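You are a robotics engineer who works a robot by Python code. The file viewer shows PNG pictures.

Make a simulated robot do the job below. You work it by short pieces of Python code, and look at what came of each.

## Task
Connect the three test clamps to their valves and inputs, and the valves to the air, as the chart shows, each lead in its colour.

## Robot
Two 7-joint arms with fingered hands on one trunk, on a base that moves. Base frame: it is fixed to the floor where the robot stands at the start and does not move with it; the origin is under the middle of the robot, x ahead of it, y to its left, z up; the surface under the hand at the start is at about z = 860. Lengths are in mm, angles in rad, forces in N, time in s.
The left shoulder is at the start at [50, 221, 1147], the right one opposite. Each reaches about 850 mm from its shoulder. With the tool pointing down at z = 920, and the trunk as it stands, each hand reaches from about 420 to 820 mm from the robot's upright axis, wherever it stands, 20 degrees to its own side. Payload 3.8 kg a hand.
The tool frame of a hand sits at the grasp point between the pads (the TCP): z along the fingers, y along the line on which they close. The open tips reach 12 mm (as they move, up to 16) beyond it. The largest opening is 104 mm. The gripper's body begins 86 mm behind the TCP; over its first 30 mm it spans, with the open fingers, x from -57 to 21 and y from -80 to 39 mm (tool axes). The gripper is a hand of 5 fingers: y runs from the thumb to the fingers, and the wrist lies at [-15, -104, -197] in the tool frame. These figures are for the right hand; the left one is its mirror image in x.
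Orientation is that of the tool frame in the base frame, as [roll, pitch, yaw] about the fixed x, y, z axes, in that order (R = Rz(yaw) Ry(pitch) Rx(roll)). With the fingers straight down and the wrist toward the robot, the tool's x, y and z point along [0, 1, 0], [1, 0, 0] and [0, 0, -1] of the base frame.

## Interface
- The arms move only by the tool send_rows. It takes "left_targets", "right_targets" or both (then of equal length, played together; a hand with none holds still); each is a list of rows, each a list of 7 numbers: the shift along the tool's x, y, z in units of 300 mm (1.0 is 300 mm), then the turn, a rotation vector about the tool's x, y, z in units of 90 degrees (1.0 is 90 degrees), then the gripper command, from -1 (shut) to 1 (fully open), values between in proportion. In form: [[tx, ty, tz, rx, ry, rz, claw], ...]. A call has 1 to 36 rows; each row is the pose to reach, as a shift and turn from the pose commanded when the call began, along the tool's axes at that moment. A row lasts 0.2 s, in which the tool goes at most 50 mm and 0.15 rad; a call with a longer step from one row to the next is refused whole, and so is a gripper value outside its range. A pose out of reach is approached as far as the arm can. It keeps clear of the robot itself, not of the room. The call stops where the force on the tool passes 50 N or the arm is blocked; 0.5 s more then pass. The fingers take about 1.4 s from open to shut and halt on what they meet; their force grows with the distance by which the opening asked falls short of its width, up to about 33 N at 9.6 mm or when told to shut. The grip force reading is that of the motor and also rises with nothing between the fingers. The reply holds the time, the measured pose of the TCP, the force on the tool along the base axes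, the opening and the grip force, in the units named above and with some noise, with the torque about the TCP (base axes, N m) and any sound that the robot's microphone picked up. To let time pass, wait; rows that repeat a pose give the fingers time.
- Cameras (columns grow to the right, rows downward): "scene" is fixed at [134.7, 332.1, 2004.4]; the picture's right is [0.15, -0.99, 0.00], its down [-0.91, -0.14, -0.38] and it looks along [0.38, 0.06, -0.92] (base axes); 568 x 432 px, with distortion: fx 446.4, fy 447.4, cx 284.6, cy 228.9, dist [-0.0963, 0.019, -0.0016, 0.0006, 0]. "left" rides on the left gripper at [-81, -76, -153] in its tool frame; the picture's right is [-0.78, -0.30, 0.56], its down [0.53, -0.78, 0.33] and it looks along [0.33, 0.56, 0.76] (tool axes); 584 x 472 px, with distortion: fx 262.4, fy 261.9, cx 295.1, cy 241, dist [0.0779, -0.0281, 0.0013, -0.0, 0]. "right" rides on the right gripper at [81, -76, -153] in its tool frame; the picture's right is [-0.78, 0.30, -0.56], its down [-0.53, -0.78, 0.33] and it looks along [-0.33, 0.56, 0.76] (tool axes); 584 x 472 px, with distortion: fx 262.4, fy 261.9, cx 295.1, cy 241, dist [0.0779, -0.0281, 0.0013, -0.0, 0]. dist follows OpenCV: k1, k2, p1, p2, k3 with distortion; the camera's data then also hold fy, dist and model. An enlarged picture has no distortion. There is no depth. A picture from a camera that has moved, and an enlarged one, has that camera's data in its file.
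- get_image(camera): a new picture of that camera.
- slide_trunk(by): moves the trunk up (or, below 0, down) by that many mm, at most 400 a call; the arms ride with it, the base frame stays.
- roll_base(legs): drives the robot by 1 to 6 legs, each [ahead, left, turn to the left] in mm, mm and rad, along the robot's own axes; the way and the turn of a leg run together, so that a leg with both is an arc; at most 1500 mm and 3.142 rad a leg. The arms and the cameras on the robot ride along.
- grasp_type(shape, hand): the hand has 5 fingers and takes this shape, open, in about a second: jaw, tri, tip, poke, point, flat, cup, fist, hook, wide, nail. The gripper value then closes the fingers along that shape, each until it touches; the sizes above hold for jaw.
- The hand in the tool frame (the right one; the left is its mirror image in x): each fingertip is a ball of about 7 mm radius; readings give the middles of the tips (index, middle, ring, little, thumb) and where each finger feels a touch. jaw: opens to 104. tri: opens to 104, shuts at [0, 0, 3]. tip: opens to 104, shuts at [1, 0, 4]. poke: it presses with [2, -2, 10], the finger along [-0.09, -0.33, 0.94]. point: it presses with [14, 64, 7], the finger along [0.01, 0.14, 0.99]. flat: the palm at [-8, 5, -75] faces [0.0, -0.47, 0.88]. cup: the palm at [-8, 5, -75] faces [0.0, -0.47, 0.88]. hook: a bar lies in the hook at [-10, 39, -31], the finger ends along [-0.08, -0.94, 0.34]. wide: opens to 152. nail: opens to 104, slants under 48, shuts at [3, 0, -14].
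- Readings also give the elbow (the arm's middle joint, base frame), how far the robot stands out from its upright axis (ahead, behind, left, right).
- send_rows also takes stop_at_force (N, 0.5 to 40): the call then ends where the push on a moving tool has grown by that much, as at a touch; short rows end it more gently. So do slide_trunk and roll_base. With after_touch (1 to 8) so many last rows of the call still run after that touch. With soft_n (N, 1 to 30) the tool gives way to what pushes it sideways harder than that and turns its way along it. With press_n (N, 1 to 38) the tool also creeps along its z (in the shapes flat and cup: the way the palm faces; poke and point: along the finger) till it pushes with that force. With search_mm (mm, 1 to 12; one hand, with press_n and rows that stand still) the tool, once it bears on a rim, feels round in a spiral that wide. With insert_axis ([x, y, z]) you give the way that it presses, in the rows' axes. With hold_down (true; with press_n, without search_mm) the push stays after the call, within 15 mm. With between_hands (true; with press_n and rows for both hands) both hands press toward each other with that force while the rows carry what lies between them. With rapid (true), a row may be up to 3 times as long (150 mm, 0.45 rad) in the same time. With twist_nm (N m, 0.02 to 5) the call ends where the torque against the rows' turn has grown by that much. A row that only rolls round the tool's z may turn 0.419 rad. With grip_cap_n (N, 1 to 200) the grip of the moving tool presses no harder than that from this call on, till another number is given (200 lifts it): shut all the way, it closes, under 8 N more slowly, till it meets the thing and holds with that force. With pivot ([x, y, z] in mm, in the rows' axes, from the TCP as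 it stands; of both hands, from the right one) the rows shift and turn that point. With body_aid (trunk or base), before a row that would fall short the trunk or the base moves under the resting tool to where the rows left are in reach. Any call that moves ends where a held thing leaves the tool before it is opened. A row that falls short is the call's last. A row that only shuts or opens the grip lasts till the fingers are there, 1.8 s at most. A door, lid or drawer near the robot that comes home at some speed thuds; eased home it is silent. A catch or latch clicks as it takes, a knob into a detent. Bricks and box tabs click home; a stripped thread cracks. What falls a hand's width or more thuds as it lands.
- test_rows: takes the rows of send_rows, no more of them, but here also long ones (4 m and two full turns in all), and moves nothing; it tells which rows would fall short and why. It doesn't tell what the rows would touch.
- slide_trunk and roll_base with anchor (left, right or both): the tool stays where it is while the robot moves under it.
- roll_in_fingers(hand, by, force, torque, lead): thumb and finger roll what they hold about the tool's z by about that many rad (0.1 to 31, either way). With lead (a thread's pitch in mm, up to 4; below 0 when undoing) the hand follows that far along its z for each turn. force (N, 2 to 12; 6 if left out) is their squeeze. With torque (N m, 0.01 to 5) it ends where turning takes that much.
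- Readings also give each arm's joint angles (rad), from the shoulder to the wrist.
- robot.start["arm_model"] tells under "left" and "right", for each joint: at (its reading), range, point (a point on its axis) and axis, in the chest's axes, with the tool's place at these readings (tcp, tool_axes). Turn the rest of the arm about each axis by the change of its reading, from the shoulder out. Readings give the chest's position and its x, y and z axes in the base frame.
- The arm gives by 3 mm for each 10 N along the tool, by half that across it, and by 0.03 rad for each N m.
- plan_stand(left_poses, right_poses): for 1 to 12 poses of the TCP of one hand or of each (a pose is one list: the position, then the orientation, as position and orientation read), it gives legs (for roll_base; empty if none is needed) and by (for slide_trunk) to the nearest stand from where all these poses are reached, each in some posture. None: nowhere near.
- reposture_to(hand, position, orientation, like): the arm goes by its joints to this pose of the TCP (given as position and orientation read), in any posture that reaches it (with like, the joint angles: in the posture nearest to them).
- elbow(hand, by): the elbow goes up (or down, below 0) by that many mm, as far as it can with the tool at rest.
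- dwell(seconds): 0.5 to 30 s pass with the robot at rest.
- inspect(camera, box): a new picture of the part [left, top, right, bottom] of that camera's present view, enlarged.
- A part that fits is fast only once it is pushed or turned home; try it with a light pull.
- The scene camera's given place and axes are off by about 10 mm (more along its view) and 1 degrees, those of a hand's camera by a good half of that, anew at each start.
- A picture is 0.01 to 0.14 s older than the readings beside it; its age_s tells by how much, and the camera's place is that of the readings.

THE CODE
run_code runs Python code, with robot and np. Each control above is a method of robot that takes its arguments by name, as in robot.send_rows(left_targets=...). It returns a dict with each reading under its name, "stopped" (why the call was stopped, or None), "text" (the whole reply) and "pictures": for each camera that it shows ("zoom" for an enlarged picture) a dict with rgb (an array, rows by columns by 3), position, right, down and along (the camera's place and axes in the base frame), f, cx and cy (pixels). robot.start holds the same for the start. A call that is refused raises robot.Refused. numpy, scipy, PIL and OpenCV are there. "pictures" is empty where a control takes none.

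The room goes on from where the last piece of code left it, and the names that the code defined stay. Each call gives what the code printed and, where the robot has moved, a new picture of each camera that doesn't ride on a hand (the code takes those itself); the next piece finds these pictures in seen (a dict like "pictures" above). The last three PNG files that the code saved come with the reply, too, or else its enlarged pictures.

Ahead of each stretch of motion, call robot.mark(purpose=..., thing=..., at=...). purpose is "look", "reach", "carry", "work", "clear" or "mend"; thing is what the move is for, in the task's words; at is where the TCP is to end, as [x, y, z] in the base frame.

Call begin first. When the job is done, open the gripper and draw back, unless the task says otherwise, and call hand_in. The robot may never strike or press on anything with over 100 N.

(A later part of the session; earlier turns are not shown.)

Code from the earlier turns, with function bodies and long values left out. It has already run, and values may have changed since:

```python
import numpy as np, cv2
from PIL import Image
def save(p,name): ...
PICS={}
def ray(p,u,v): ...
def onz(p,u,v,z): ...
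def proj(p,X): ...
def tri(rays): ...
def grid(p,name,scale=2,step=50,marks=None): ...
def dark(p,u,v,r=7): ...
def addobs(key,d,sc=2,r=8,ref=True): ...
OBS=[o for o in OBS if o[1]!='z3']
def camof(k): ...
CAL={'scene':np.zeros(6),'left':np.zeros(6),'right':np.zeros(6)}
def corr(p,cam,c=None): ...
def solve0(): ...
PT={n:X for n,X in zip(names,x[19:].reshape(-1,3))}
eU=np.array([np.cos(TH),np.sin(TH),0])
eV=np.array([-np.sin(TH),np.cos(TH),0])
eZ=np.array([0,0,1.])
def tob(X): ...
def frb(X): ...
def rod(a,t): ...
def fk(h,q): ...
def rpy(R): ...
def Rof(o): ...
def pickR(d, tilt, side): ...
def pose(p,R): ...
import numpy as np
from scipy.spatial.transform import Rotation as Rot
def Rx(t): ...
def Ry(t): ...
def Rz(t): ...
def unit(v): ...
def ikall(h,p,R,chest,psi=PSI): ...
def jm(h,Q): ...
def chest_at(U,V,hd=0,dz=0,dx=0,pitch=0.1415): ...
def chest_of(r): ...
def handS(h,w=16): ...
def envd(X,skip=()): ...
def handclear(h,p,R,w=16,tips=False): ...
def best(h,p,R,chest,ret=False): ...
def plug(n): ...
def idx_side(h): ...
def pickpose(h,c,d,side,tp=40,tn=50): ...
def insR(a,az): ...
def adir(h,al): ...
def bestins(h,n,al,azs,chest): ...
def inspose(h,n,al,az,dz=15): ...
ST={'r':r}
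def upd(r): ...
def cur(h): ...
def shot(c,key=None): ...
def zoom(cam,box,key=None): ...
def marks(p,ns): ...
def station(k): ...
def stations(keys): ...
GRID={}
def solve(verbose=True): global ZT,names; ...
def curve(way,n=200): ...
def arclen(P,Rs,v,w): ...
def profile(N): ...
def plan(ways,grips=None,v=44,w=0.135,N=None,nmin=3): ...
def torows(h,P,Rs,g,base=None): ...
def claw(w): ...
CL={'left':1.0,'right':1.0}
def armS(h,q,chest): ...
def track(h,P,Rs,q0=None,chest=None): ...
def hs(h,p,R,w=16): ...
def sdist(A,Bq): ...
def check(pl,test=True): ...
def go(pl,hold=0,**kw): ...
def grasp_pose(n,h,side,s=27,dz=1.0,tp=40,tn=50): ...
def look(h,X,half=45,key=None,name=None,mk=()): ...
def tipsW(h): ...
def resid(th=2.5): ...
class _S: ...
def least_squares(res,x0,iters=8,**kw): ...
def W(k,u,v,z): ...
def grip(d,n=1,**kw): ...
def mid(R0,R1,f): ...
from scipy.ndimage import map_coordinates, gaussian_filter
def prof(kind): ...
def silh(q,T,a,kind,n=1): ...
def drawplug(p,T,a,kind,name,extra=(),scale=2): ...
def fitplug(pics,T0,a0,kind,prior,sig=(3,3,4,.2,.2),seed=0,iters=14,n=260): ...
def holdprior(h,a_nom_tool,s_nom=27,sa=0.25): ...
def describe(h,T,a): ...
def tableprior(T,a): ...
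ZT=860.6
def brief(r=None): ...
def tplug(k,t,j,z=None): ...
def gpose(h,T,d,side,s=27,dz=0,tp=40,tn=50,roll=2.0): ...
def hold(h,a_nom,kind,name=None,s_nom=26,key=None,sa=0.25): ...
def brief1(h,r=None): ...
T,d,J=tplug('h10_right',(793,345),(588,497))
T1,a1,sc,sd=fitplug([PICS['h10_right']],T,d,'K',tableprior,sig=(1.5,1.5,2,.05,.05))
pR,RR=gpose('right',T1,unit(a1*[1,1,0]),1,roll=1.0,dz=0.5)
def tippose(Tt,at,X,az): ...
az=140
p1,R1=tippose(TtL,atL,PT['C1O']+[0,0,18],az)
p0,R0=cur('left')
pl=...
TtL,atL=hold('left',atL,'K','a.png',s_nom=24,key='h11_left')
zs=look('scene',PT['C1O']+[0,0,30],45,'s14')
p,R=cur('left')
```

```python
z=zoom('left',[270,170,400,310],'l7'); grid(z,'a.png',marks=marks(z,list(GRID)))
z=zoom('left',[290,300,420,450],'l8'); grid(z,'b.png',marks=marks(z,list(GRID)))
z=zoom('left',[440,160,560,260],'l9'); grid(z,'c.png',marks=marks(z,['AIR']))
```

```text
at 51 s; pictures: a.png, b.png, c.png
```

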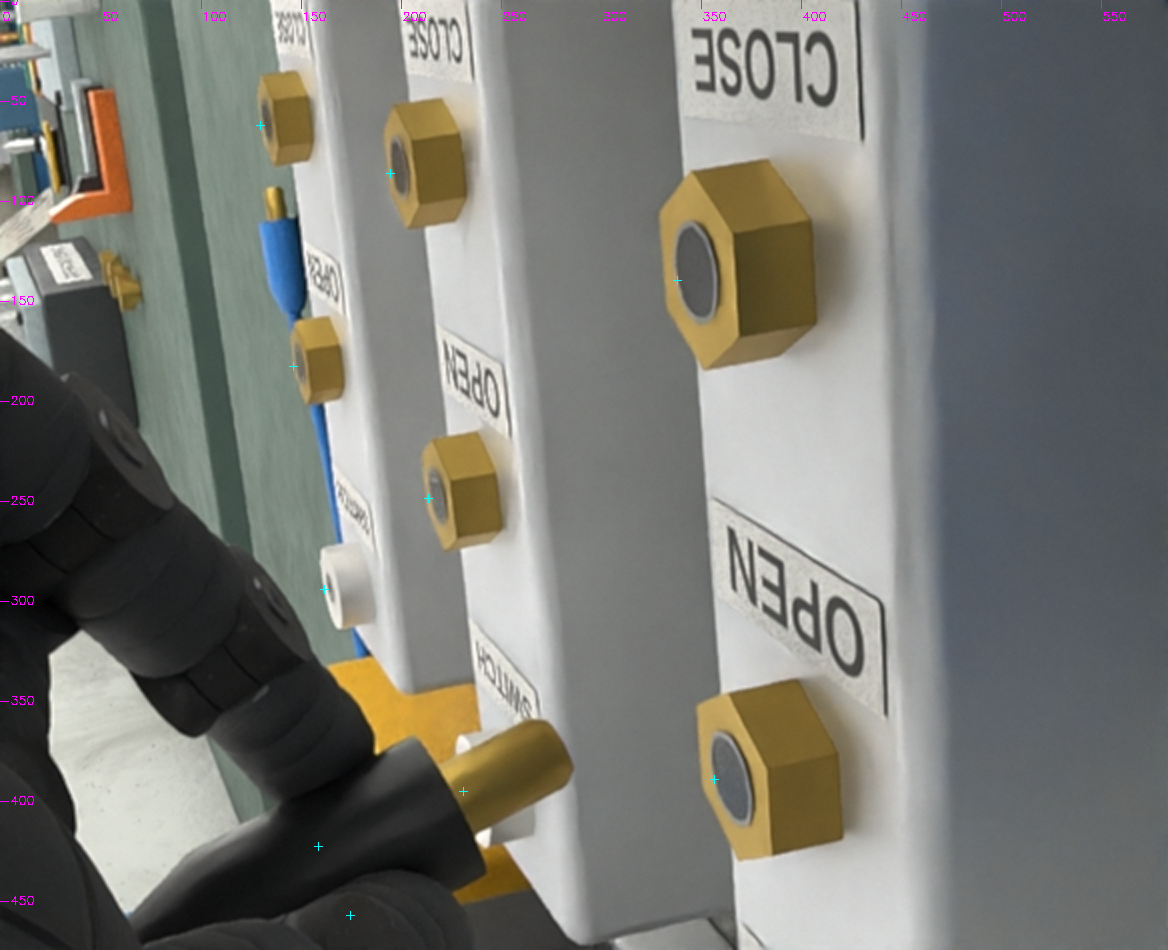

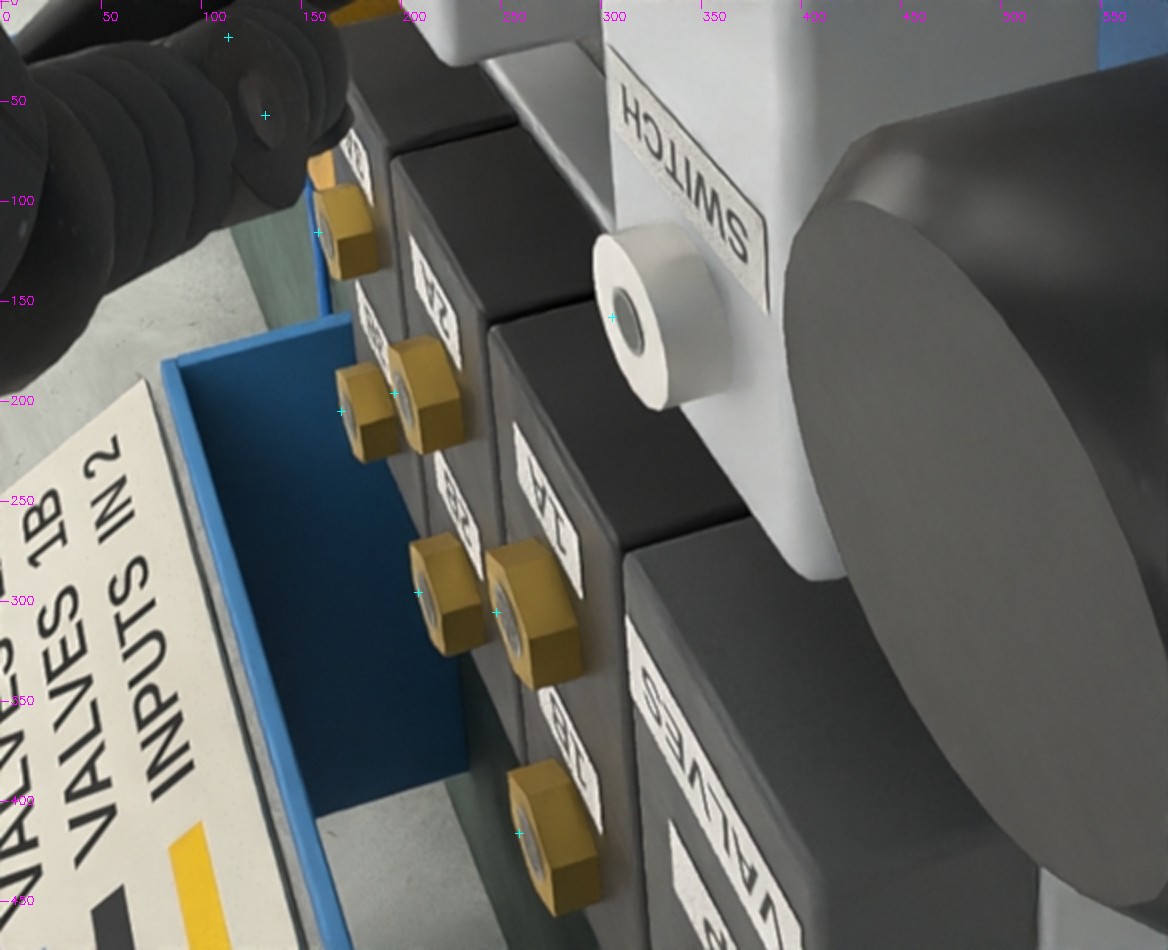

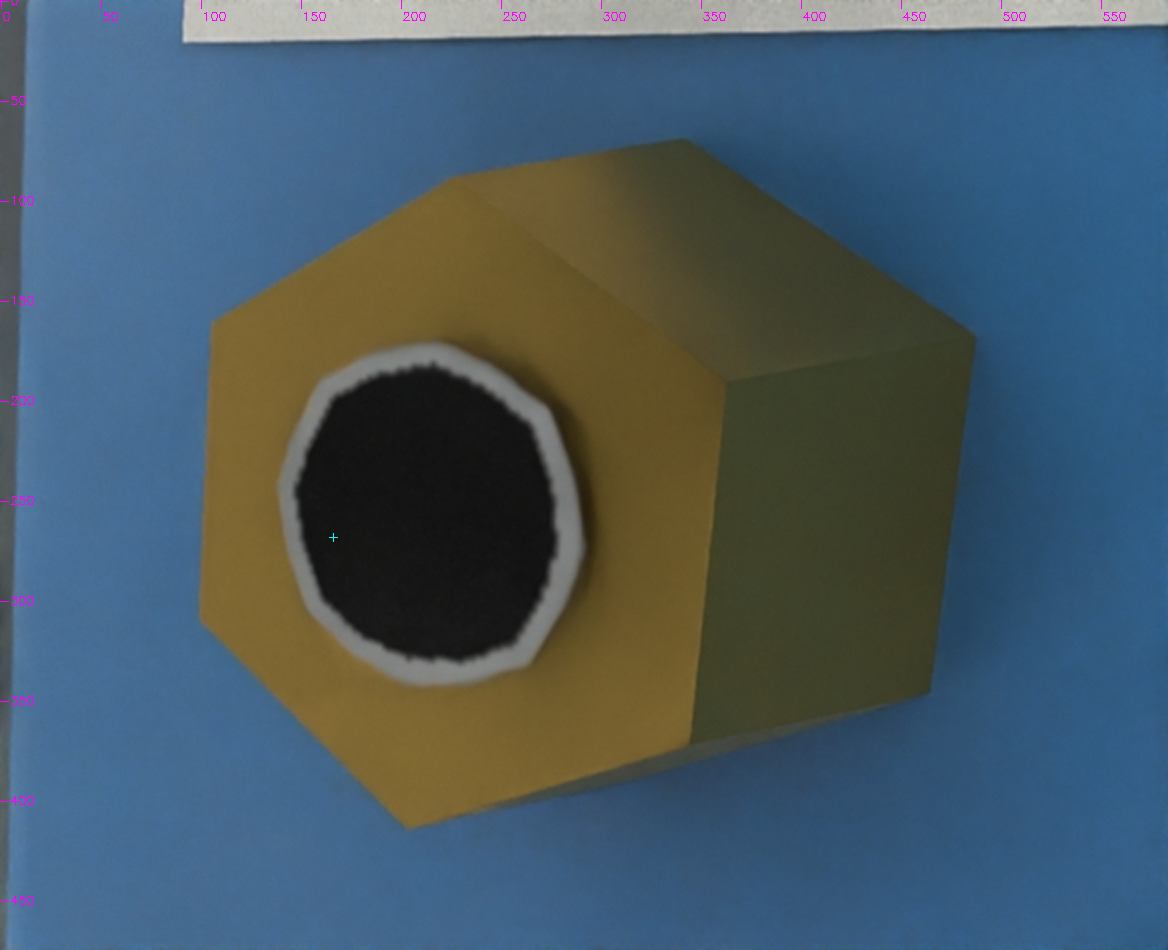

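```python
addobs('l7',{'C1C':(697,271),'C1O':(732,777),'C2C':(400,165),'C2O':(437,494),'C3C':(266,117),'C3O':(299,361),'C3S':(330,587)},ref=False)
addobs('l8',{'C1S':(628,321),'1A':(509,617),'1B':(531,841),'2B':(428,599),'2A':(403,398),'3B':(349,415),'3A':(327,234)},ref=False)
addobs('l9',{'AIR':(426,511)},ref=False)
s=solve()
for n in ['AIR','C1O','2B','IN2']: print(n,tob(PT[n]))
sm,ns=stations(sorted(set(o[1] for o in OBS))); D=s.x[35:35+6*ns].reshape(-1,6)
for i in range(ns): print([k for k in sm if sm[k]==i],D[i,:3],np.degrees(D[i,3:]).round(2).tolist())
q=corr(PICS['l9'],'left',CAL['left']+D[sm['l9']])
top=[onz(q,u/2,v/2,PT['AIR'][2]-0.7) for u,v in ((455,177),(726,381),(691,743),(408,829),(199,620),(212,322))]
print([tob(t-PT['AIR']) for t in top])
for zz in (8,9,10,11): print(zz,[tob(onz(q,u/2,v/2,PT['AIR'][2]-zz)-PT['AIR']) for u,v in ((686,139),(976,336),(930,691))])
print([np.linalg.norm(onz(q,u/2,v/2,PT['AIR'][2])-PT['AIR']).round(2) for u,v in ((425,365),(430,660),(296,495),(557,535),(430,341),(435,686))])
```

```text
cost 55.0 606 table 860.3 grid 0.1183 [ 327.7   55.   376.7 -115.   521.5   46.   337.   -50.   545.3    0.   154.1  -42.     0.3   -0.4    0.5]
scene [ 6.3 -2.9 -1.1] [-0.01, 0.31, 0.27]
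left [1.4 0.  7.8] [0.19, -0.64, 0.03]
right [ 3.7  1.1 -1.8] [0.24, -0.31, 0.59]
AIR [315.2 475.7 924.1]
C1O [383.9 375.6 920.1]
2B [568.4 285.5 925.9]
IN2 [545.6 110.4 919.3]
['h1_left', 'l5', 'l6'] [-0.2 -0.1 -0.2] [-0.04, -0.08, -0.01]
['h1_right', 'r5'] [-0.2 -0.2 -0.1] [0.02, -0.01, 0.0]
['l1', 'l2', 'l3', 'z2', 'z3'] [ 0.3  1.2 -0.5] [0.01, 0.06, 0.03]
['l7', 'l8', 'l9'] [-0.1  0.   0.9] [-0.03, -0.02, -0.02]
['r1', 'r2'] [-0.5 -0.2 -0.1] [-0.01, -0.09, 0.06]
['r3', 'r4'] [ 0.2 -0.3  0.3] [0.08, 0.02, -0.03]
[array([-9.7, -0.4, -0.7]), array([-4.7,  8.2, -0.7]), array([ 5.3,  8.2, -0.7]), array([10.4, -0.5, -0.7]), array([ 5.4, -9.2, -0.7]), array([-4.7, -9.2, -0.7])]
8 [array([-9.8,  0.2, -8. ]), array([-4.8,  8.7, -8. ]), array([ 5.1,  8.7, -8. ])]
9 [array([-9.6, -0.7, -9. ]), array([-4.6,  8. , -9. ]), array([ 5.4,  8. , -9. ])]
10 [array([ -9.5,  -1.6, -10. ]), array([ -4.4,   7.2, -10. ]), array([  5.8,   7.2, -10. ])]
11 [array([ -9.3,  -2.4, -11. ]), array([ -4.1,   6.5, -11. ]), array([  6.1,   6.5, -11. ])]
[np.float64(4.34), np.float64(4.56), np.float64(4.77), np.float64(4.32), np.float64(5.06), np.float64(5.35)]
at 51 s; pictures: none, as the robot has not moved
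```

```python
lib4=r'''
def isY(n): return n[:2]=='IN' or (n[0]=='C' and n[-1]=='S')
def sockpts(n,o):
    c=PT[n]; P=[];N=[]; v=unit((o-c)*[1,1,0])
    def circ(r,z,k,front=False):
        for t in np.arange(k)*2*np.pi/k:
            d=eU*np.cos(t)+eV*np.sin(t)
            if front and d@v<0.2: continue
            P.append(c+d*r+eZ*z); N.append(np.cross(eZ,d))
    if isY(n): circ(3.4,0,10); circ(9,-0.7,18); circ(9,-8.7,18,True)
    else:
        circ(5.2,0,12)
        for k in range(6):
            a,b=[(eU*np.cos(t)+eV*np.sin(t))*10 for t in (k*np.pi/3,(k+1)*np.pi/3)]
            for f in (.2,.5,.8):
                P.append(c+a+(b-a)*f-eZ*0.7); N.append(unit(b-a))
                if unit(a+b)@v>0.1: P.append(c+a+(b-a)*f-eZ*8.7); N.append(unit(b-a))
    for sg in (1,-1):
        e=np.cross(eZ,v)*sg
        if isY(n): d=e*9
        else: d=max([(eU*np.cos(t)+eV*np.sin(t))*10 for t in np.arange(6)*np.pi/3],key=lambda d:d@e)
        for zz in (2.5,4.7,7): P.append(c+d-eZ*zz); N.append(eZ)
    return np.array(P),np.array(N)
def gradim(p,s_):
    im=np.sqrt(p['rgb'].astype(float)+10)*8
    return (np.stack([gaussian_filter(im[...,c],s_,order=(0,1)) for c in range(3)],2)*s_,np.stack([gaussian_filter(im[...,c],s_,order=(1,0)) for c in range(3)],2)*s_)
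def edgescore(G,uv,nn,w=1):
    gx,gy=G; ok=(uv[:,0]>1)&(uv[:,0]<gx.shape[1]-2)&(uv[:,1]>1)&(uv[:,1]<gx.shape[0]-2)
    w=(np.ones(len(uv))*w)[ok]; uv=uv[ok];nn=nn[ok]; i=uv.astype(int); f=uv-i
    def sm(g): return (g[i[:,1],i[:,0]]*(1-f[:,:1])+g[i[:,1],i[:,0]+1]*f[:,:1])*(1-f[:,1:])+(g[i[:,1]+1,i[:,0]]*(1-f[:,:1])+g[i[:,1]+1,i[:,0]+1]*f[:,:1])*f[:,1:]
    X,Y=sm(gx),sm(gy); gn=np.linalg.norm(X*nn[:,:1]+Y*nn[:,1:],axis=1); gt=np.linalg.norm(-X*nn[:,1:]+Y*nn[:,:1],axis=1)
    g=np.maximum(0,gn-1.5*gt); return (w*g/(g+4)).sum()
def fitsock(p,target,name=None,sig=1.3,seed=0):
    """shift (base frame) to add to the socket places so that they match this picture"""
    q=corr(p,p['cam']); H,W_=p['rgb'].shape[:2]; ns=[]
    for n in list(GRID)+['AIR']:
        d=PT[n]-q['position']
        if d@q['along']<40: continue
        u,v=proj(q,PT[n])[0]
        if 0<u<W_ and 0<v<H: ns.append(n)
    if not ns: return np.zeros(3),np.zeros((0,2))
    PN=[sockpts(n,q['position']) for n in ns]; P=np.concatenate([a for a,b in PN]); Tn=np.concatenate([b for a,b in PN])
    w=np.concatenate([np.full(len(a),1.0 if np.linalg.norm(PT[n]-PT[target])<70 else 0.5) for (a,b),n in zip(PN,ns)])
    t=proj(q,P+0.2*Tn)-proj(q,P); nn=np.stack([t[:,1],-t[:,0]],1); nn/=np.linalg.norm(nn,axis=1)[:,None]+1e-9
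    rng=np.random.default_rng(seed); mu=np.zeros(3); C=np.eye(3)*4; pxmm=p['f']/np.linalg.norm(PT[target]-q['position'])
    for sg,k in ((0.8,3),(0.4,3),(0.2,4)):
        G=gradim(p,max(0.8,sg*pxmm))
        for _ in range(k):
            X=rng.multivariate_normal(mu,C,200); S=np.array([edgescore(G,proj(q,P+x),nn,w)-0.5*(x@x)/sig**2 for x in X]); E=X[np.argsort(-S)[:25]]; C=0.3*C+0.84*np.cov(E.T); mu=E.mean(0)
    return mu,proj(q,P+mu)
HOLD={}
def survey(h,port,kind,name='a.png',half=60,a_nom=None,sa=0.25,s_nom=None,scale=2,sock=True):
    """one hand picture: fit held plug and sockets; returns tip, axis, hole (all in the robot's reported frame)"""
    p,R=cur(h); Tt,at=HOLD[h]; m=np.mean(np.array(ST['r'][h+'_fingertips'])[[0,4]],0)
    z=look(h,(2*(p+R@Tt)+PT[port]+p)/4,half); PICS['last_'+h]=z
    T0,a0,pr=holdprior(h,at if a_nom is None else a_nom,s_nom or float((Tt-m)@at),sa); T,a,sc,sd=fitplug([z],T0,a0,kind,pr); print('score %.0f'%sc,end=' ')
    HOLD[h]=describe(h,T,a); sh,uv=fitsock(z,port) if sock else (np.zeros(3),[]); X=PT[port]+sh
    im=drawplug(z,T,a,kind,None,scale=scale)
    for u,v in uv: cv2.circle(im,(int(round((u+.5)*scale-.5)),int(round((v+.5)*scale-.5))),1,(0,255,255),-1)
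    if name: Image.fromarray(im).save(name)
    view=unit((X-corr(z,h)['position'])*[1,1,0]); e=T-X
    print('  socket shift',tob(sh),' tip-hole (bench)',tob(e),' depth %.1f lateral %.1f'%(e@view,e@np.cross(eZ,view)),' axis',tob(a).round(2).tolist())
    return T,a,X
def upright(h,at,R,amax=57):
    """hand orientation nearest R that makes the plug vertical, as far as a lean of amax allows"""
    al=np.degrees(np.arctan2(at[0]*idx_side(h),at[2])); al2=np.clip(al,-amax,amax); c=np.sqrt(1-at[1]**2)
    a2=adir(h,al2)*c+np.array([0,at[1],0]); aw=R@a2; ax=np.cross(aw,-eZ)
    return Rot.from_rotvec(ax/np.linalg.norm(ax)*np.arccos(-aw[2])).as_matrix()@R
'''
open('lib4.py','w').write(lib4); exec(lib4); ZT=860.4
HOLD['left']=(TtL,atL)
T,a,X=survey('left','C1O','K')
Tt,at=HOLD['left']; R1=upright('left',at,cur('left')[1],57); p1=X+[0,0,3]-R1@Tt
print(handclear('left',p1-[0,0,17],R1))
pl=plan({'left':[(p1,R1)]},v=6,w=0.06); check(pl)
```

```text
score 41 left tip(tool) [-24.6   0.   12.5] alpha 76.5 ay 3.0 pinch s 24.3 off [0.8 0.4 3.3] tip(bench) [373.  381.3 939.8] tilt 24.9
  socket shift [0.  0.6 0.2]  tip-hole (bench) [-10.9   5.2  19.6]  depth -9.8 lateral -7.1  axis [-0.38, 0.18, -0.91]
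(6.2, 'clamp', [-0.0, 15.0, 3.0])
left N 6 clear 5 (22.6, 'knob', [-2.0, -40.0, -45.0]) track (0.01, 0.5, 60) [1.05, 0.26, -1.25, 2.01, 1.04, -0.84, -1.27]
arm-arm 0 72
every row is in reach
left fingertips at the last pose, as now bent (base frame): [[335.0, 404.0, 948.0], [300.0, 438.0, 991.0], [304.0, 437.0, 1008.0], [306.0, 436.0, 1021.0], [347.0, 427.0, 948.0]]
at 51 s; pictures: scene, a.png
```

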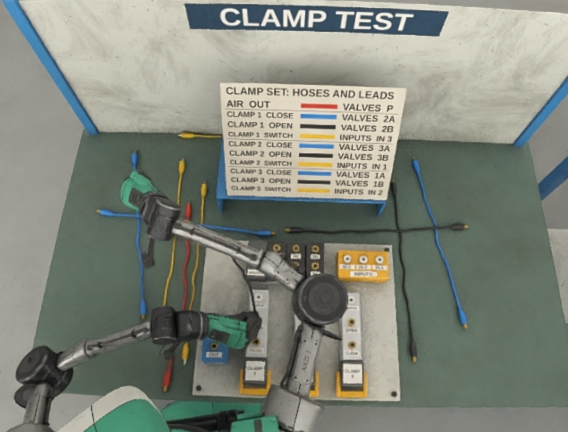

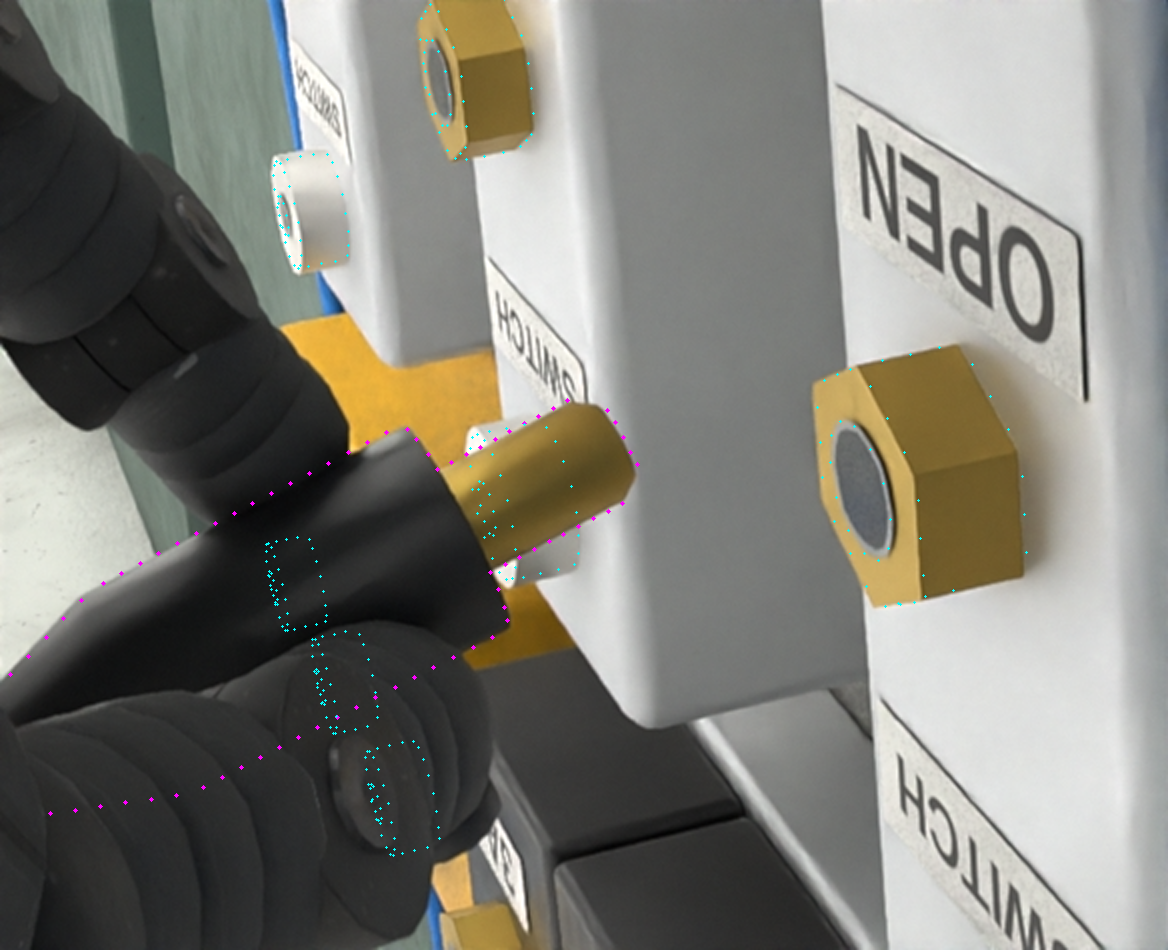

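```python
def silh(q,T,a,kind,n=1):
    o=q['position']; v=unit((T-a*13)-o); e=unit(np.cross(a,v)); f=unit(np.cross(e,a)); near=-f*np.sign(f@v); av=a@v
    rp=2.5 if kind=='Y' else 4.0
    s=np.r_[np.linspace(2,12.5,8),np.linspace(14.2,38,14),np.linspace(40,49,6)]
    r=np.r_[[rp]*8,[8]*14,np.interp(s[22:],[39,50],[8,4.4])]
    ws=np.r_[np.where(s[:8]<13.4-8*max(av,0)/max(1e-3,np.sqrt(1-av*av)),1.5,0),[1]*20]
    P=[T-np.outer(s,a)+sg*np.outer(r,e) for sg in (1,-1)]; N=[np.tile(sg*e,(len(s),1)) for sg in (1,-1)]; w=[ws,ws]
    def arc(c,r,d,ph,wt):
        rad=np.outer(np.cos(ph),d)+np.outer(np.sin(ph),e); P.append(c+r*rad); tan=np.cross(a,rad); N.append(np.cross(tan,v)); w.append(np.full(len(ph),wt))
    arc(T,rp-1,near if av>0 else -near,np.linspace(-0.9,0.9,5),1.5)
    if av>0: arc(T-a*13.4,8,near,np.linspace(-1.25,1.25,11),1.6)
    else:
        arc(T-a*13.4,8,-near,np.array([-1.25,-1.0,-0.75,0.75,1.0,1.25]),1.6); arc(T-a*13.4,rp,near,np.linspace(-0.9,0.9,5),1.6)
    arc(T-a*50,4.4,near,np.linspace(-1.2,1.2,5),0.7)
    if av>0.3: arc(T-a*50,4.4,-near,np.array([-1.3,-0.9,0.9,1.3]),0.7)
    P=np.concatenate(P);N=np.concatenate(N); N/=np.linalg.norm(N,axis=1)[:,None]+1e-9; uv=proj(q,P); d=proj(q,P+0.2*N)-uv
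    return uv,d/(np.linalg.norm(d,axis=1)[:,None]+1e-9),np.concatenate(w)
def holdprior(h,a_nom_tool,s_nom=27,sa=0.25):
    r=ST['r']; p,R=cur(h); tp=np.array(r[h+'_fingertips'])[[0,4]]@R.T+p; m=tp.mean(0); y=unit(tp[0]-tp[1]); an=R@a_nom_tool; an=unit(an-y*(an@y)); k=np.cross(an,y)
    if k@R[:,2]<0: k=-k
    def prior(T,a):
        s=(T-m)@a; c=T-a*s-m
        return [c@y/0.5,(c@k-2.0)/1.5,(a@y)/0.1,(a@k)/sa,(s-s_nom)/4]
    return m+k*2+an*s_nom,an,prior
z=PICS['last_left']
for al,seed in ((55,0),(67,1),(78,2)):
    T0,a0,pr=holdprior('left',adir('left',al),25); T,a,sc,sd=fitplug([z],T0,a0,'K',pr,seed=seed,iters=16,n=300); print(round(sc,1),end=' '); out=describe('left',T,a)
zs=PICS['s14']; T,a,sc,sd=fitplug([z,zs],T,a,'K',pr,sig=(1,1,1,.1,.1)); print(round(sc,1),end=' '); describe('left',T,a)
HOLD['left']=out; drawplug(z,T,a,'K','a.png')
```

```text
44.2 left tip(tool) [-22.2   2.5  17.9] alpha 60.9 ay 9.9 pinch s 25.1 off [ 1.3 -0.2  2.3] tip(bench) [376.  375.8 938.5] tilt 15.3
44.2 left tip(tool) [-22.2   2.5  17.8] alpha 61.0 ay 9.9 pinch s 25.1 off [ 1.3 -0.2  2.3] tip(bench) [375.9 375.8 938.6] tilt 15.3
43.7 left tip(tool) [-22.3   2.5  17.8] alpha 61.1 ay 9.8 pinch s 25.1 off [ 1.3 -0.2  2.3] tip(bench) [375.9 375.9 938.5] tilt 15.3
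60.4 left tip(tool) [-22.3   2.5  18.1] alpha 62.2 ay 9.2 pinch s 25.2 off [1.6 0.1 3. ] tip(bench) [376.  375.7 938.4] tilt 15.5
at 51 s; pictures: a.png
```

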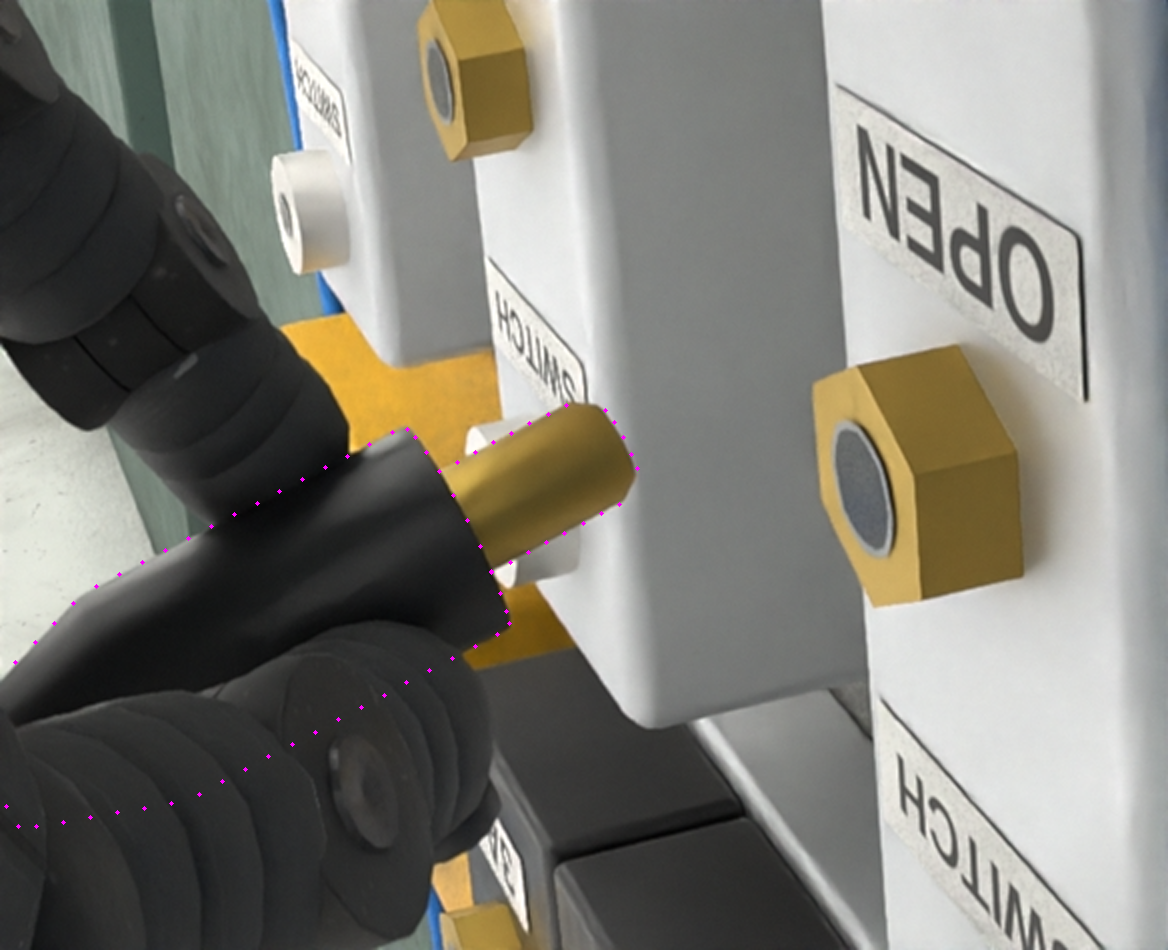

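```python
import inspect as _i
Tt,at=HOLD['left']; R1=upright('left',at,cur('left')[1],58); p1=X+[0,0,3]-R1@Tt
print(handclear('left',p1-[0,0,17],R1))
pl=plan({'left':[(p1,R1)]},v=6,w=0.06); check(pl,False)
robot.mark(purpose='carry',thing='black lead',at=(p1-[0,0,16]).round().tolist())
r=go(pl)
T,a,X=survey('left','C1O','K')
```

```text
(5.4, 'clamp', [-0.0, 15.0, 3.0])
left N 7 clear 6 (22.4, 'clamp', [-0.0, 15.0, 3.0]) track (0.01, 0.46, 60) [1.06, 0.24, -1.26, 2.05, 0.92, -0.93, -1.24]
arm-arm 0 72
left err [0.1 1.4 1.1] 0.006
t 52.4 stopped None [] chest [-53.9, 530.1, 1153.3]
  left bench [379.6 374.9 950.4] F [0.3, 0.3, 0.0] w 9.4 g 8.2 q [1.08, 0.24, -1.28, 2.05, 0.92, -0.91, -1.22] 
     tips [-1.2, 11.8, 5.1] [-1.7, -13.2, 3.3] touch [[-1.2, 6.6, 5.5], [0.0, -8.5, 4.3]]
  right bench [ 639.8  628.5 1083.4] F [-0.2, 0.6, -0.5] w 30.8 g 0.0 q [1.82, 0.56, -1.45, 1.6, 1.08, -0.95, -0.07] 
     tips [-0.4, 23.0, 4.4] [-0.3, -24.5, 2.5] touch []
score 44 left tip(tool) [-21.6   0.6  15.6] alpha 67.6 ay 3.3 pinch s 23.0 off [ 1.1 -0.   2.7] tip(bench) [383.5 377.  924.1] tilt 11.6
  socket shift [-0.4 -0.4  0.9]  tip-hole (bench) [0.  1.8 3.2]  depth -1.5 lateral 0.9  axis [-0.06, 0.19, -0.98]
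at 53 s; pictures: scene, a.png
```

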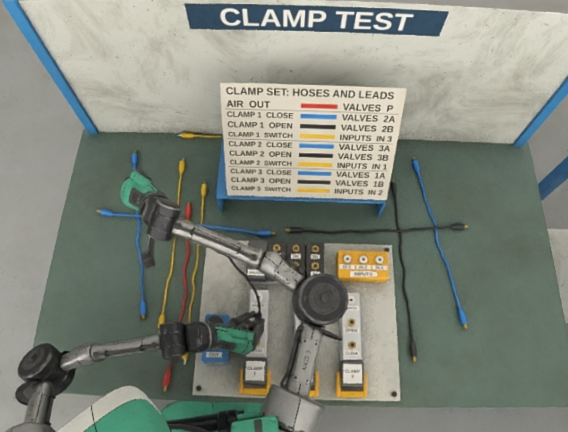

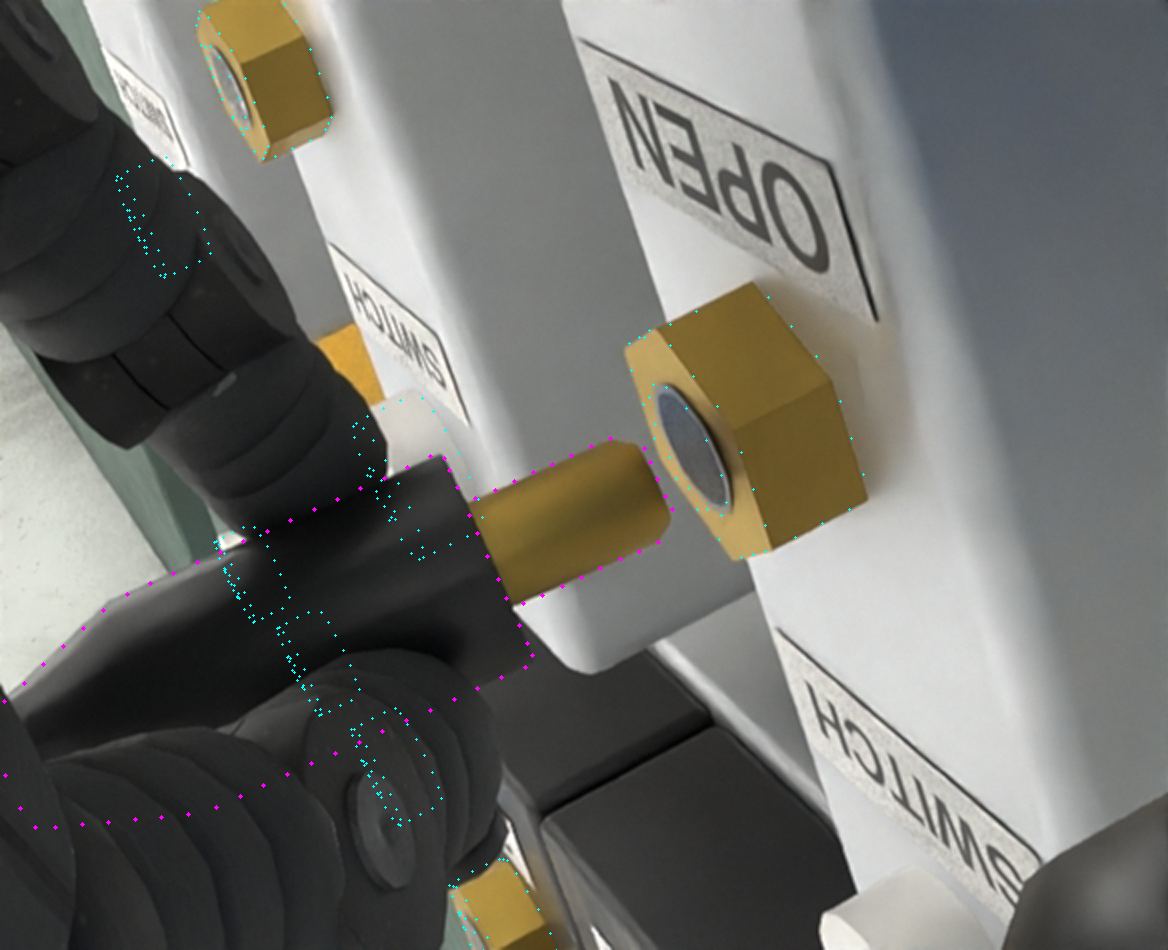

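```python
def rel(h,steps,g=None,**kw):
    """cumulative base-frame shifts, one per row"""
    p,R=cur(h); rows=[list(R.T@np.array(s,float)/300)+[0,0,0,CL[h] if g is None else g] for s in steps]
    r=upd(robot.send_rows(**{h+'_targets':rows},**kw)); brief1(h)
    if g is not None: CL[h]=g
    print('   moved',tob(cur(h)[0]-p)); return r
e=X-T
robot.mark(purpose='work',thing='black lead into CLAMP 1 OPEN',at=(cur('left')[0]+e-[0,0,13]).round().tolist())
r=rel('left',[e+[0,0,2],e+[0,0,0.5],e+[0,0,-1],e+[0,0,-2.5],e+[0,0,-4]],stop_at_force=4)
T,a,X=survey('left','C1O','K')
```

```text
t 53.9 None [] left [381. 372. 946.] F [-0.4, 0.3, 0.7] w 9.1 g 7.7 tips [-1.2, 11.8, 5.1] [0.0, -13.1, 1.8] touch [[-1.5, 7.7, 5.5], [-0.2, -7.9, 3.9]]
   moved [ 1.4 -2.9 -4.4]
score 44 left tip(tool) [-23.4  -0.5  13.8] alpha 73.0 ay 1.3 pinch s 24.8 off [ 0.9 -0.4  3. ] tip(bench) [383.6 376.6 919.3] tilt 17.2
  socket shift [ 0.2 -0.6  0.9]  tip-hole (bench) [-0.5  1.6 -1.6]  depth -1.6 lateral 0.3  axis [-0.12, 0.27, -0.96]
at 54 s; pictures: scene, a.png
```

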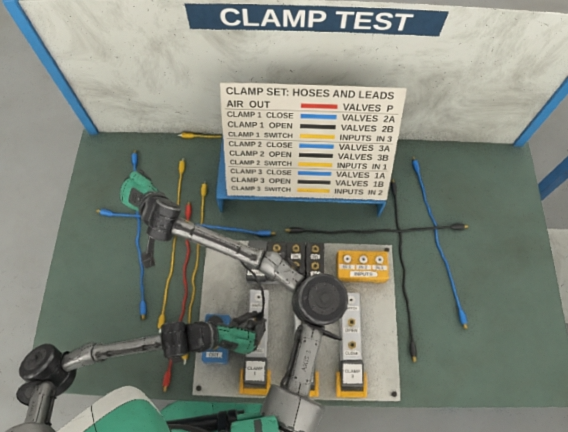

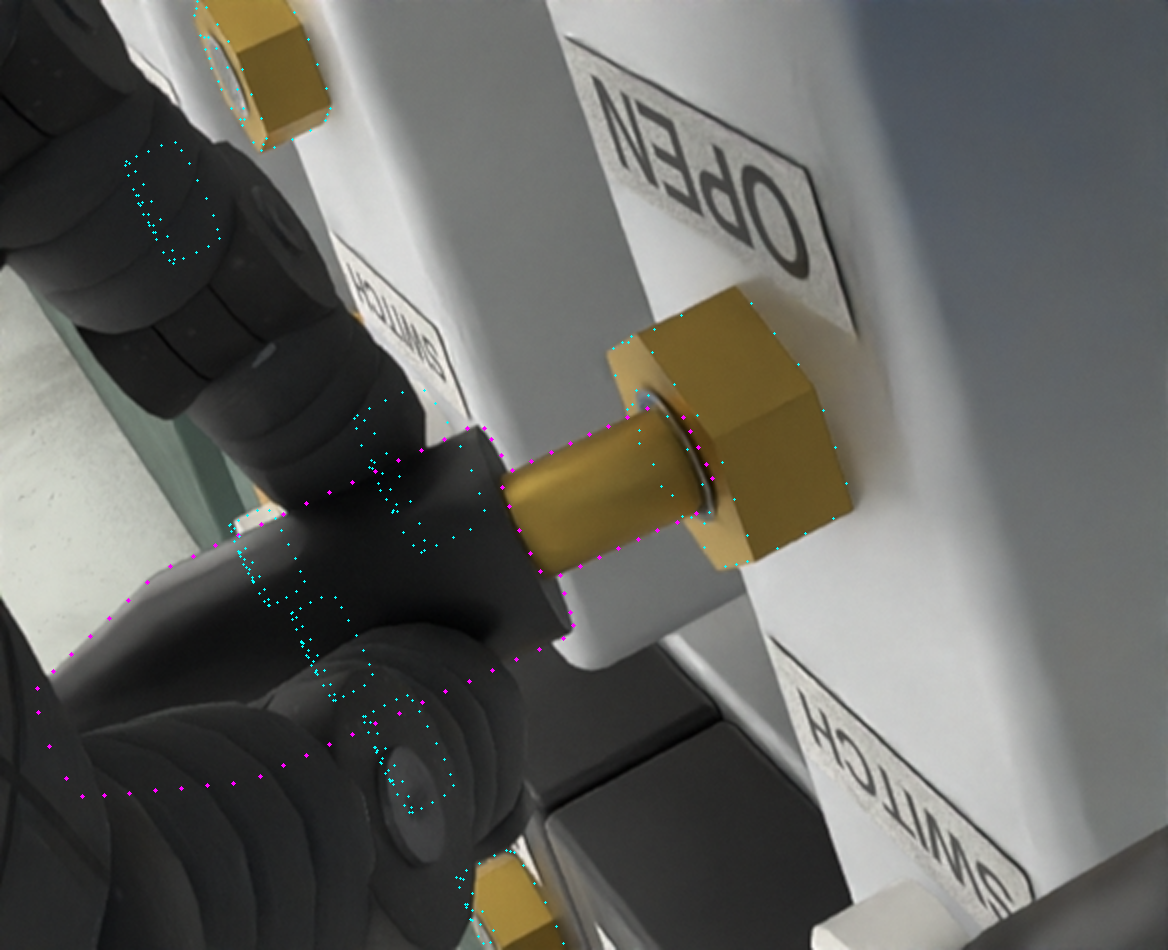

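```python
MOUNT={}
for h in ('left','right'):
    q=PICS['start_'+h]; p=np.array(robot.start[h+'_position']); R=Rof(robot.start[h+'_orientation']); Rc=np.stack([q['right'],q['down'],q['along']],1)
    MOUNT[h]=(R.T@(q['position']-p),R.T@Rc); print(MOUNT[h][0],MOUNT[h][1].round(3).tolist())
def toolof(q):
    h=q['cam']; Rc=np.stack([q['right'],q['down'],q['along']],1); R=Rc@MOUNT[h][1].T; U_,_,Vt=np.linalg.svd(R); R=U_@Vt
    return np.array(q['position'])-R@MOUNT[h][0],R
print(tob(toolof(PICS['last_left'])[0]),tob(cur('left')[0]))
for i in range(3): print(tob(toolof(shot('left'))[0]))
t=robot.test_rows(left_targets=[[0,0,0,0,0,0,-1]]); print(t)
print(tipsW('left').round(1))
```

```text
[ -80.6  -75.6 -152.4] [[-0.776, 0.535, 0.335], [-0.296, -0.777, 0.556], [0.557, 0.332, 0.761]]
[  81.6  -76.4 -151.6] [[-0.778, -0.532, -0.333], [0.294, -0.777, 0.556], [-0.555, 0.335, 0.762]]
[381.3 373.8 944.8] [381. 372. 946.]
[381.3 373.7 944.7]
[381.3 373.7 944.7]
[381.3 373.7 944.7]
{'stopped': None, 'text': 'every row is in reach\nleft fingertips at the last pose, as now bent (base frame): [[330.0, 404.0, 940.0], [291.0, 435.0, 983.0], [294.0, 432.0, 1001.0], [295.0, 430.0, 1014.0], [341.0, 426.0, 946.0]]', 'every row is in reach': '', 'left fingertips at the last pose, as now bent (base frame)': [[330.0, 404.0, 940.0], [291.0, 435.0, 983.0], [294.0, 432.0, 1001.0], [295.0, 430.0, 1014.0], [341.0, 426.0, 946.0]], 'pictures': {}}
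[[ 330.7  404.1  940.3]
 [ 291.4  434.4  984. ]
 [ 294.2  432.1 1002.2]
 [ 294.6  430.  1014.3]
 [ 341.1  425.9  947.3]]
at 54 s; pictures: scene
```

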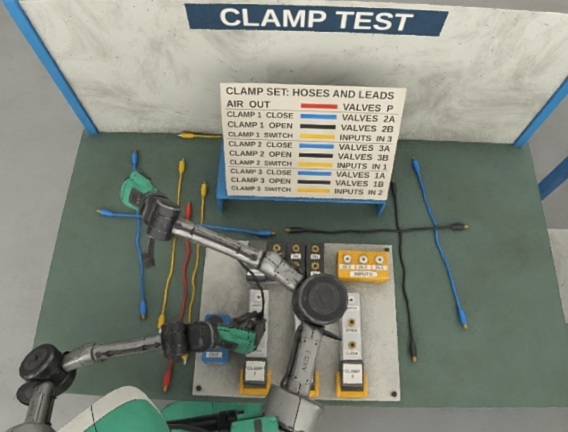

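```python
Mr=(MOUNT['right'][1]+np.diag([-1,1,1])@MOUNT['left'][1]@np.diag([-1,1,1]))/2; U_,_,Vt=np.linalg.svd(Mr); Mr=U_@Vt
MOUNT={'right':(np.array([81.1,-76,-152.4]),Mr),'left':(np.array([-81.1,-76,-152.4]),np.diag([-1,1,1])@Mr@np.diag([-1,1,1]))}
DIFF=[]
def upd(r):
    if 'left_position' in r:
        ST['r']=r
        for h in ('left','right'):
            ST[h]=toolof(shot(h)); DIFF.append((h,ST[h][1].T@(np.array(r[h+'_position'])-ST[h][0])))
    return r
def cur(h): return ST[h][0].copy(),ST[h][1].copy()
upd(ST['r'])
def pinchW(h,T,a):
    m=tipsW(h)[[0,4]].mean(0); return T-a*((T-m)@a)
c=pinchW('left',T,a); e=(X-c)*[1,1,0]; print(tob(e))
r=rel('left',[e*f+[0,0,-dz] for f,dz in ((.12,1.5),(.28,3),(.46,4.3),(.64,5.5),(.8,6.5))],stop_at_force=6)
T,a,X=survey('left','C1O','K')
```

```text
[-2.2  5.   0. ]
t 55.9 stopped in row 5 (left hand): the force on the tool changed by as much as was asked; the commanded pose now lies on the row's line, as far along as the tool got [] left [381.4 373.5 940.4] F [0.8, -0.2, -0.5] w 5.9 g 18.3 tips [-3.3, 2.5, 1.7] [3.3, -6.2, 1.1] touch []
   moved [-0.6  1.1 -4.3]
score 8 left tip(tool) [-18.1 -12.3   7. ] alpha 78.9 ay -29.2 pinch s 21.5 off [0.3 0.1 2. ] tip(bench) [387.2 388.5 924.4] tilt 43.8
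  socket shift [ 0.  -1.7  0.9]  tip-hole (bench) [ 3.3 14.7  3.5]  depth -10.9 lateral 10.3  axis [0.13, 0.68, -0.72]
at 56 s; pictures: scene, a.png
```

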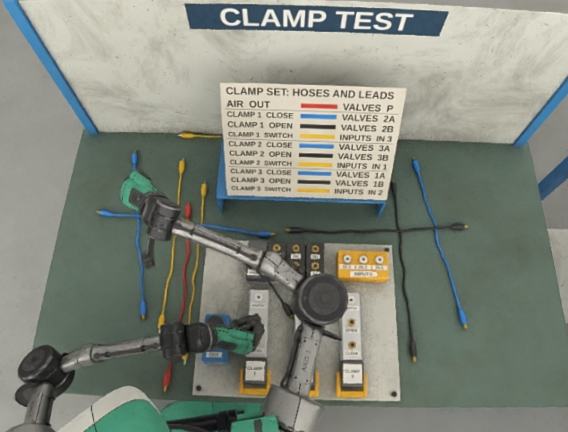

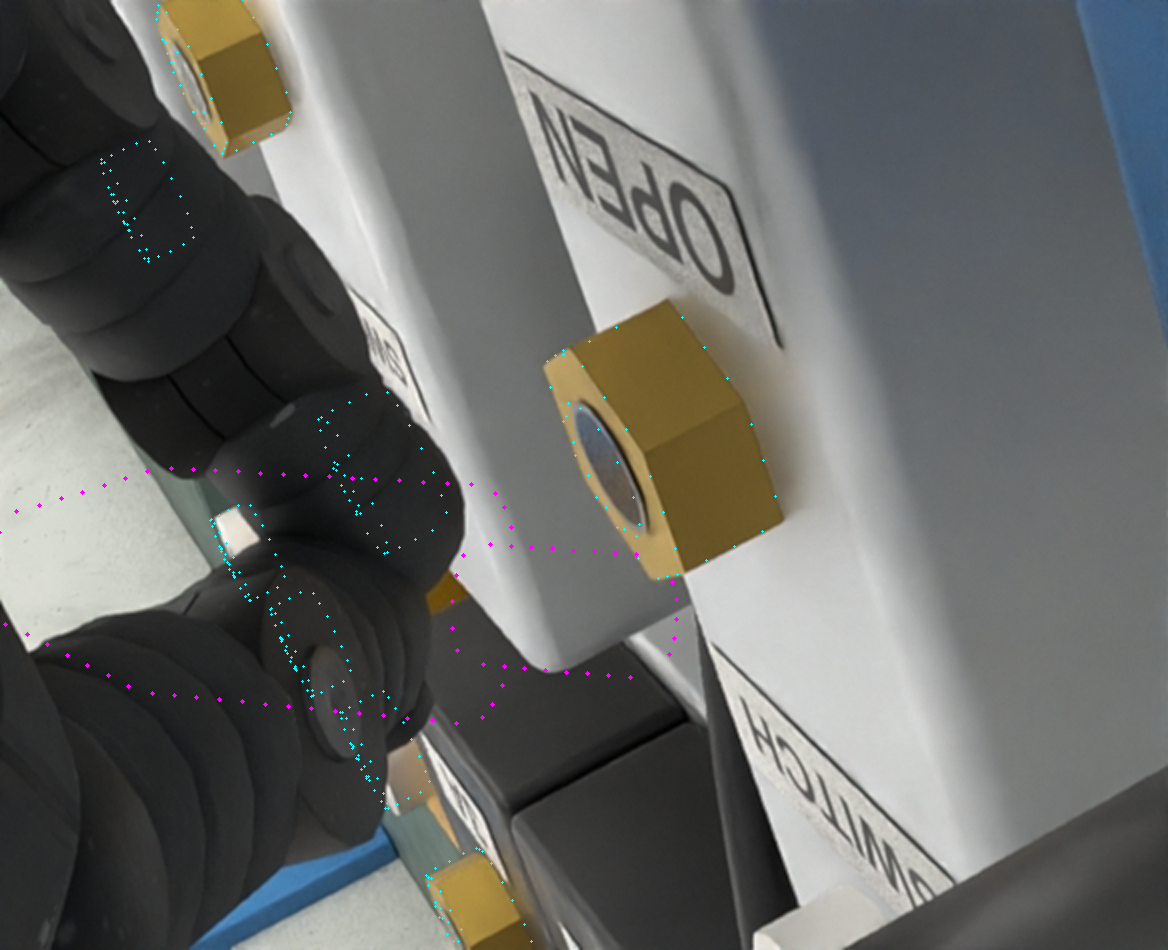

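```python
print(r['text'])
z=zoom('scene',[130,190,330,380],'s15'); grid(z,'a.png')
for h in ('left','right'):
    p=shot(h,'h12f_'+h); grid(p,h+'.png')
```

```text
time: 55.9
left_position: [333.4, 416.9, 940.4]
left_orientation: [-2.824, -0.996, -0.803]
left_ft_force: [0.8, -0.2, -0.5]
left_ft_torque: [-0.01, 0.01, 0.01]
left_width: 5.9
left_grip_force: 18.3
left_shape: tip
left_fingertips: [[-3.3, 2.5, 1.7], [8.4, -1.8, -58.9], [25.6, -4.4, -65.4], [36.7, -4.9, -70.6], [3.3, -6.2, 1.1]]
left_joint angles: [1.063, 0.246, -1.295, 2.039, 0.906, -0.887, -1.23]
left_elbow: [126.3, 867.6, 979.4]
right_position: [559.2, 701.6, 1083.3]
right_orientation: [2.996, 0.636, 2.888]
right_ft_force: [-0.5, -0.3, -0.2]
right_ft_torque: [-0.01, 0.0, -0.03]
right_width: 30.8
right_grip_force: 0.0
right_shape: tip
right_fingertips: [[-0.4, 23.0, 4.4], [-8.8, -4.0, -46.7], [-24.9, -7.7, -55.0], [-35.9, -9.6, -61.5], [-0.3, -24.5, 2.5]]
right_joint angles: [1.82, 0.559, -1.454, 1.604, 1.077, -0.951, -0.072]
right_elbow: [339.8, 285.7, 1180.5]
left joints allow a turn about the tool's z of: [2.967, -1.396]
trunk travel left (down, up): [-226.0, 230.0]
robot x, y, heading: [-64.0, 527.5, 0.317]
stands out: [673.0, 350.0, 339.0, 420.0]
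chest position: [-53.7, 530.2, 1153.3]
chest axes: [[0.9427, 0.3027, -0.14], [-0.3057, 0.9521, 0.0001], [0.1334, 0.0427, 0.9901]]
stopped in row 5 (left hand): the force on the tool changed by as much as was asked; the commanded pose now lies on the row's line, as far along as the tool got
at 56 s; pictures: a.png, left.png, right.png
```

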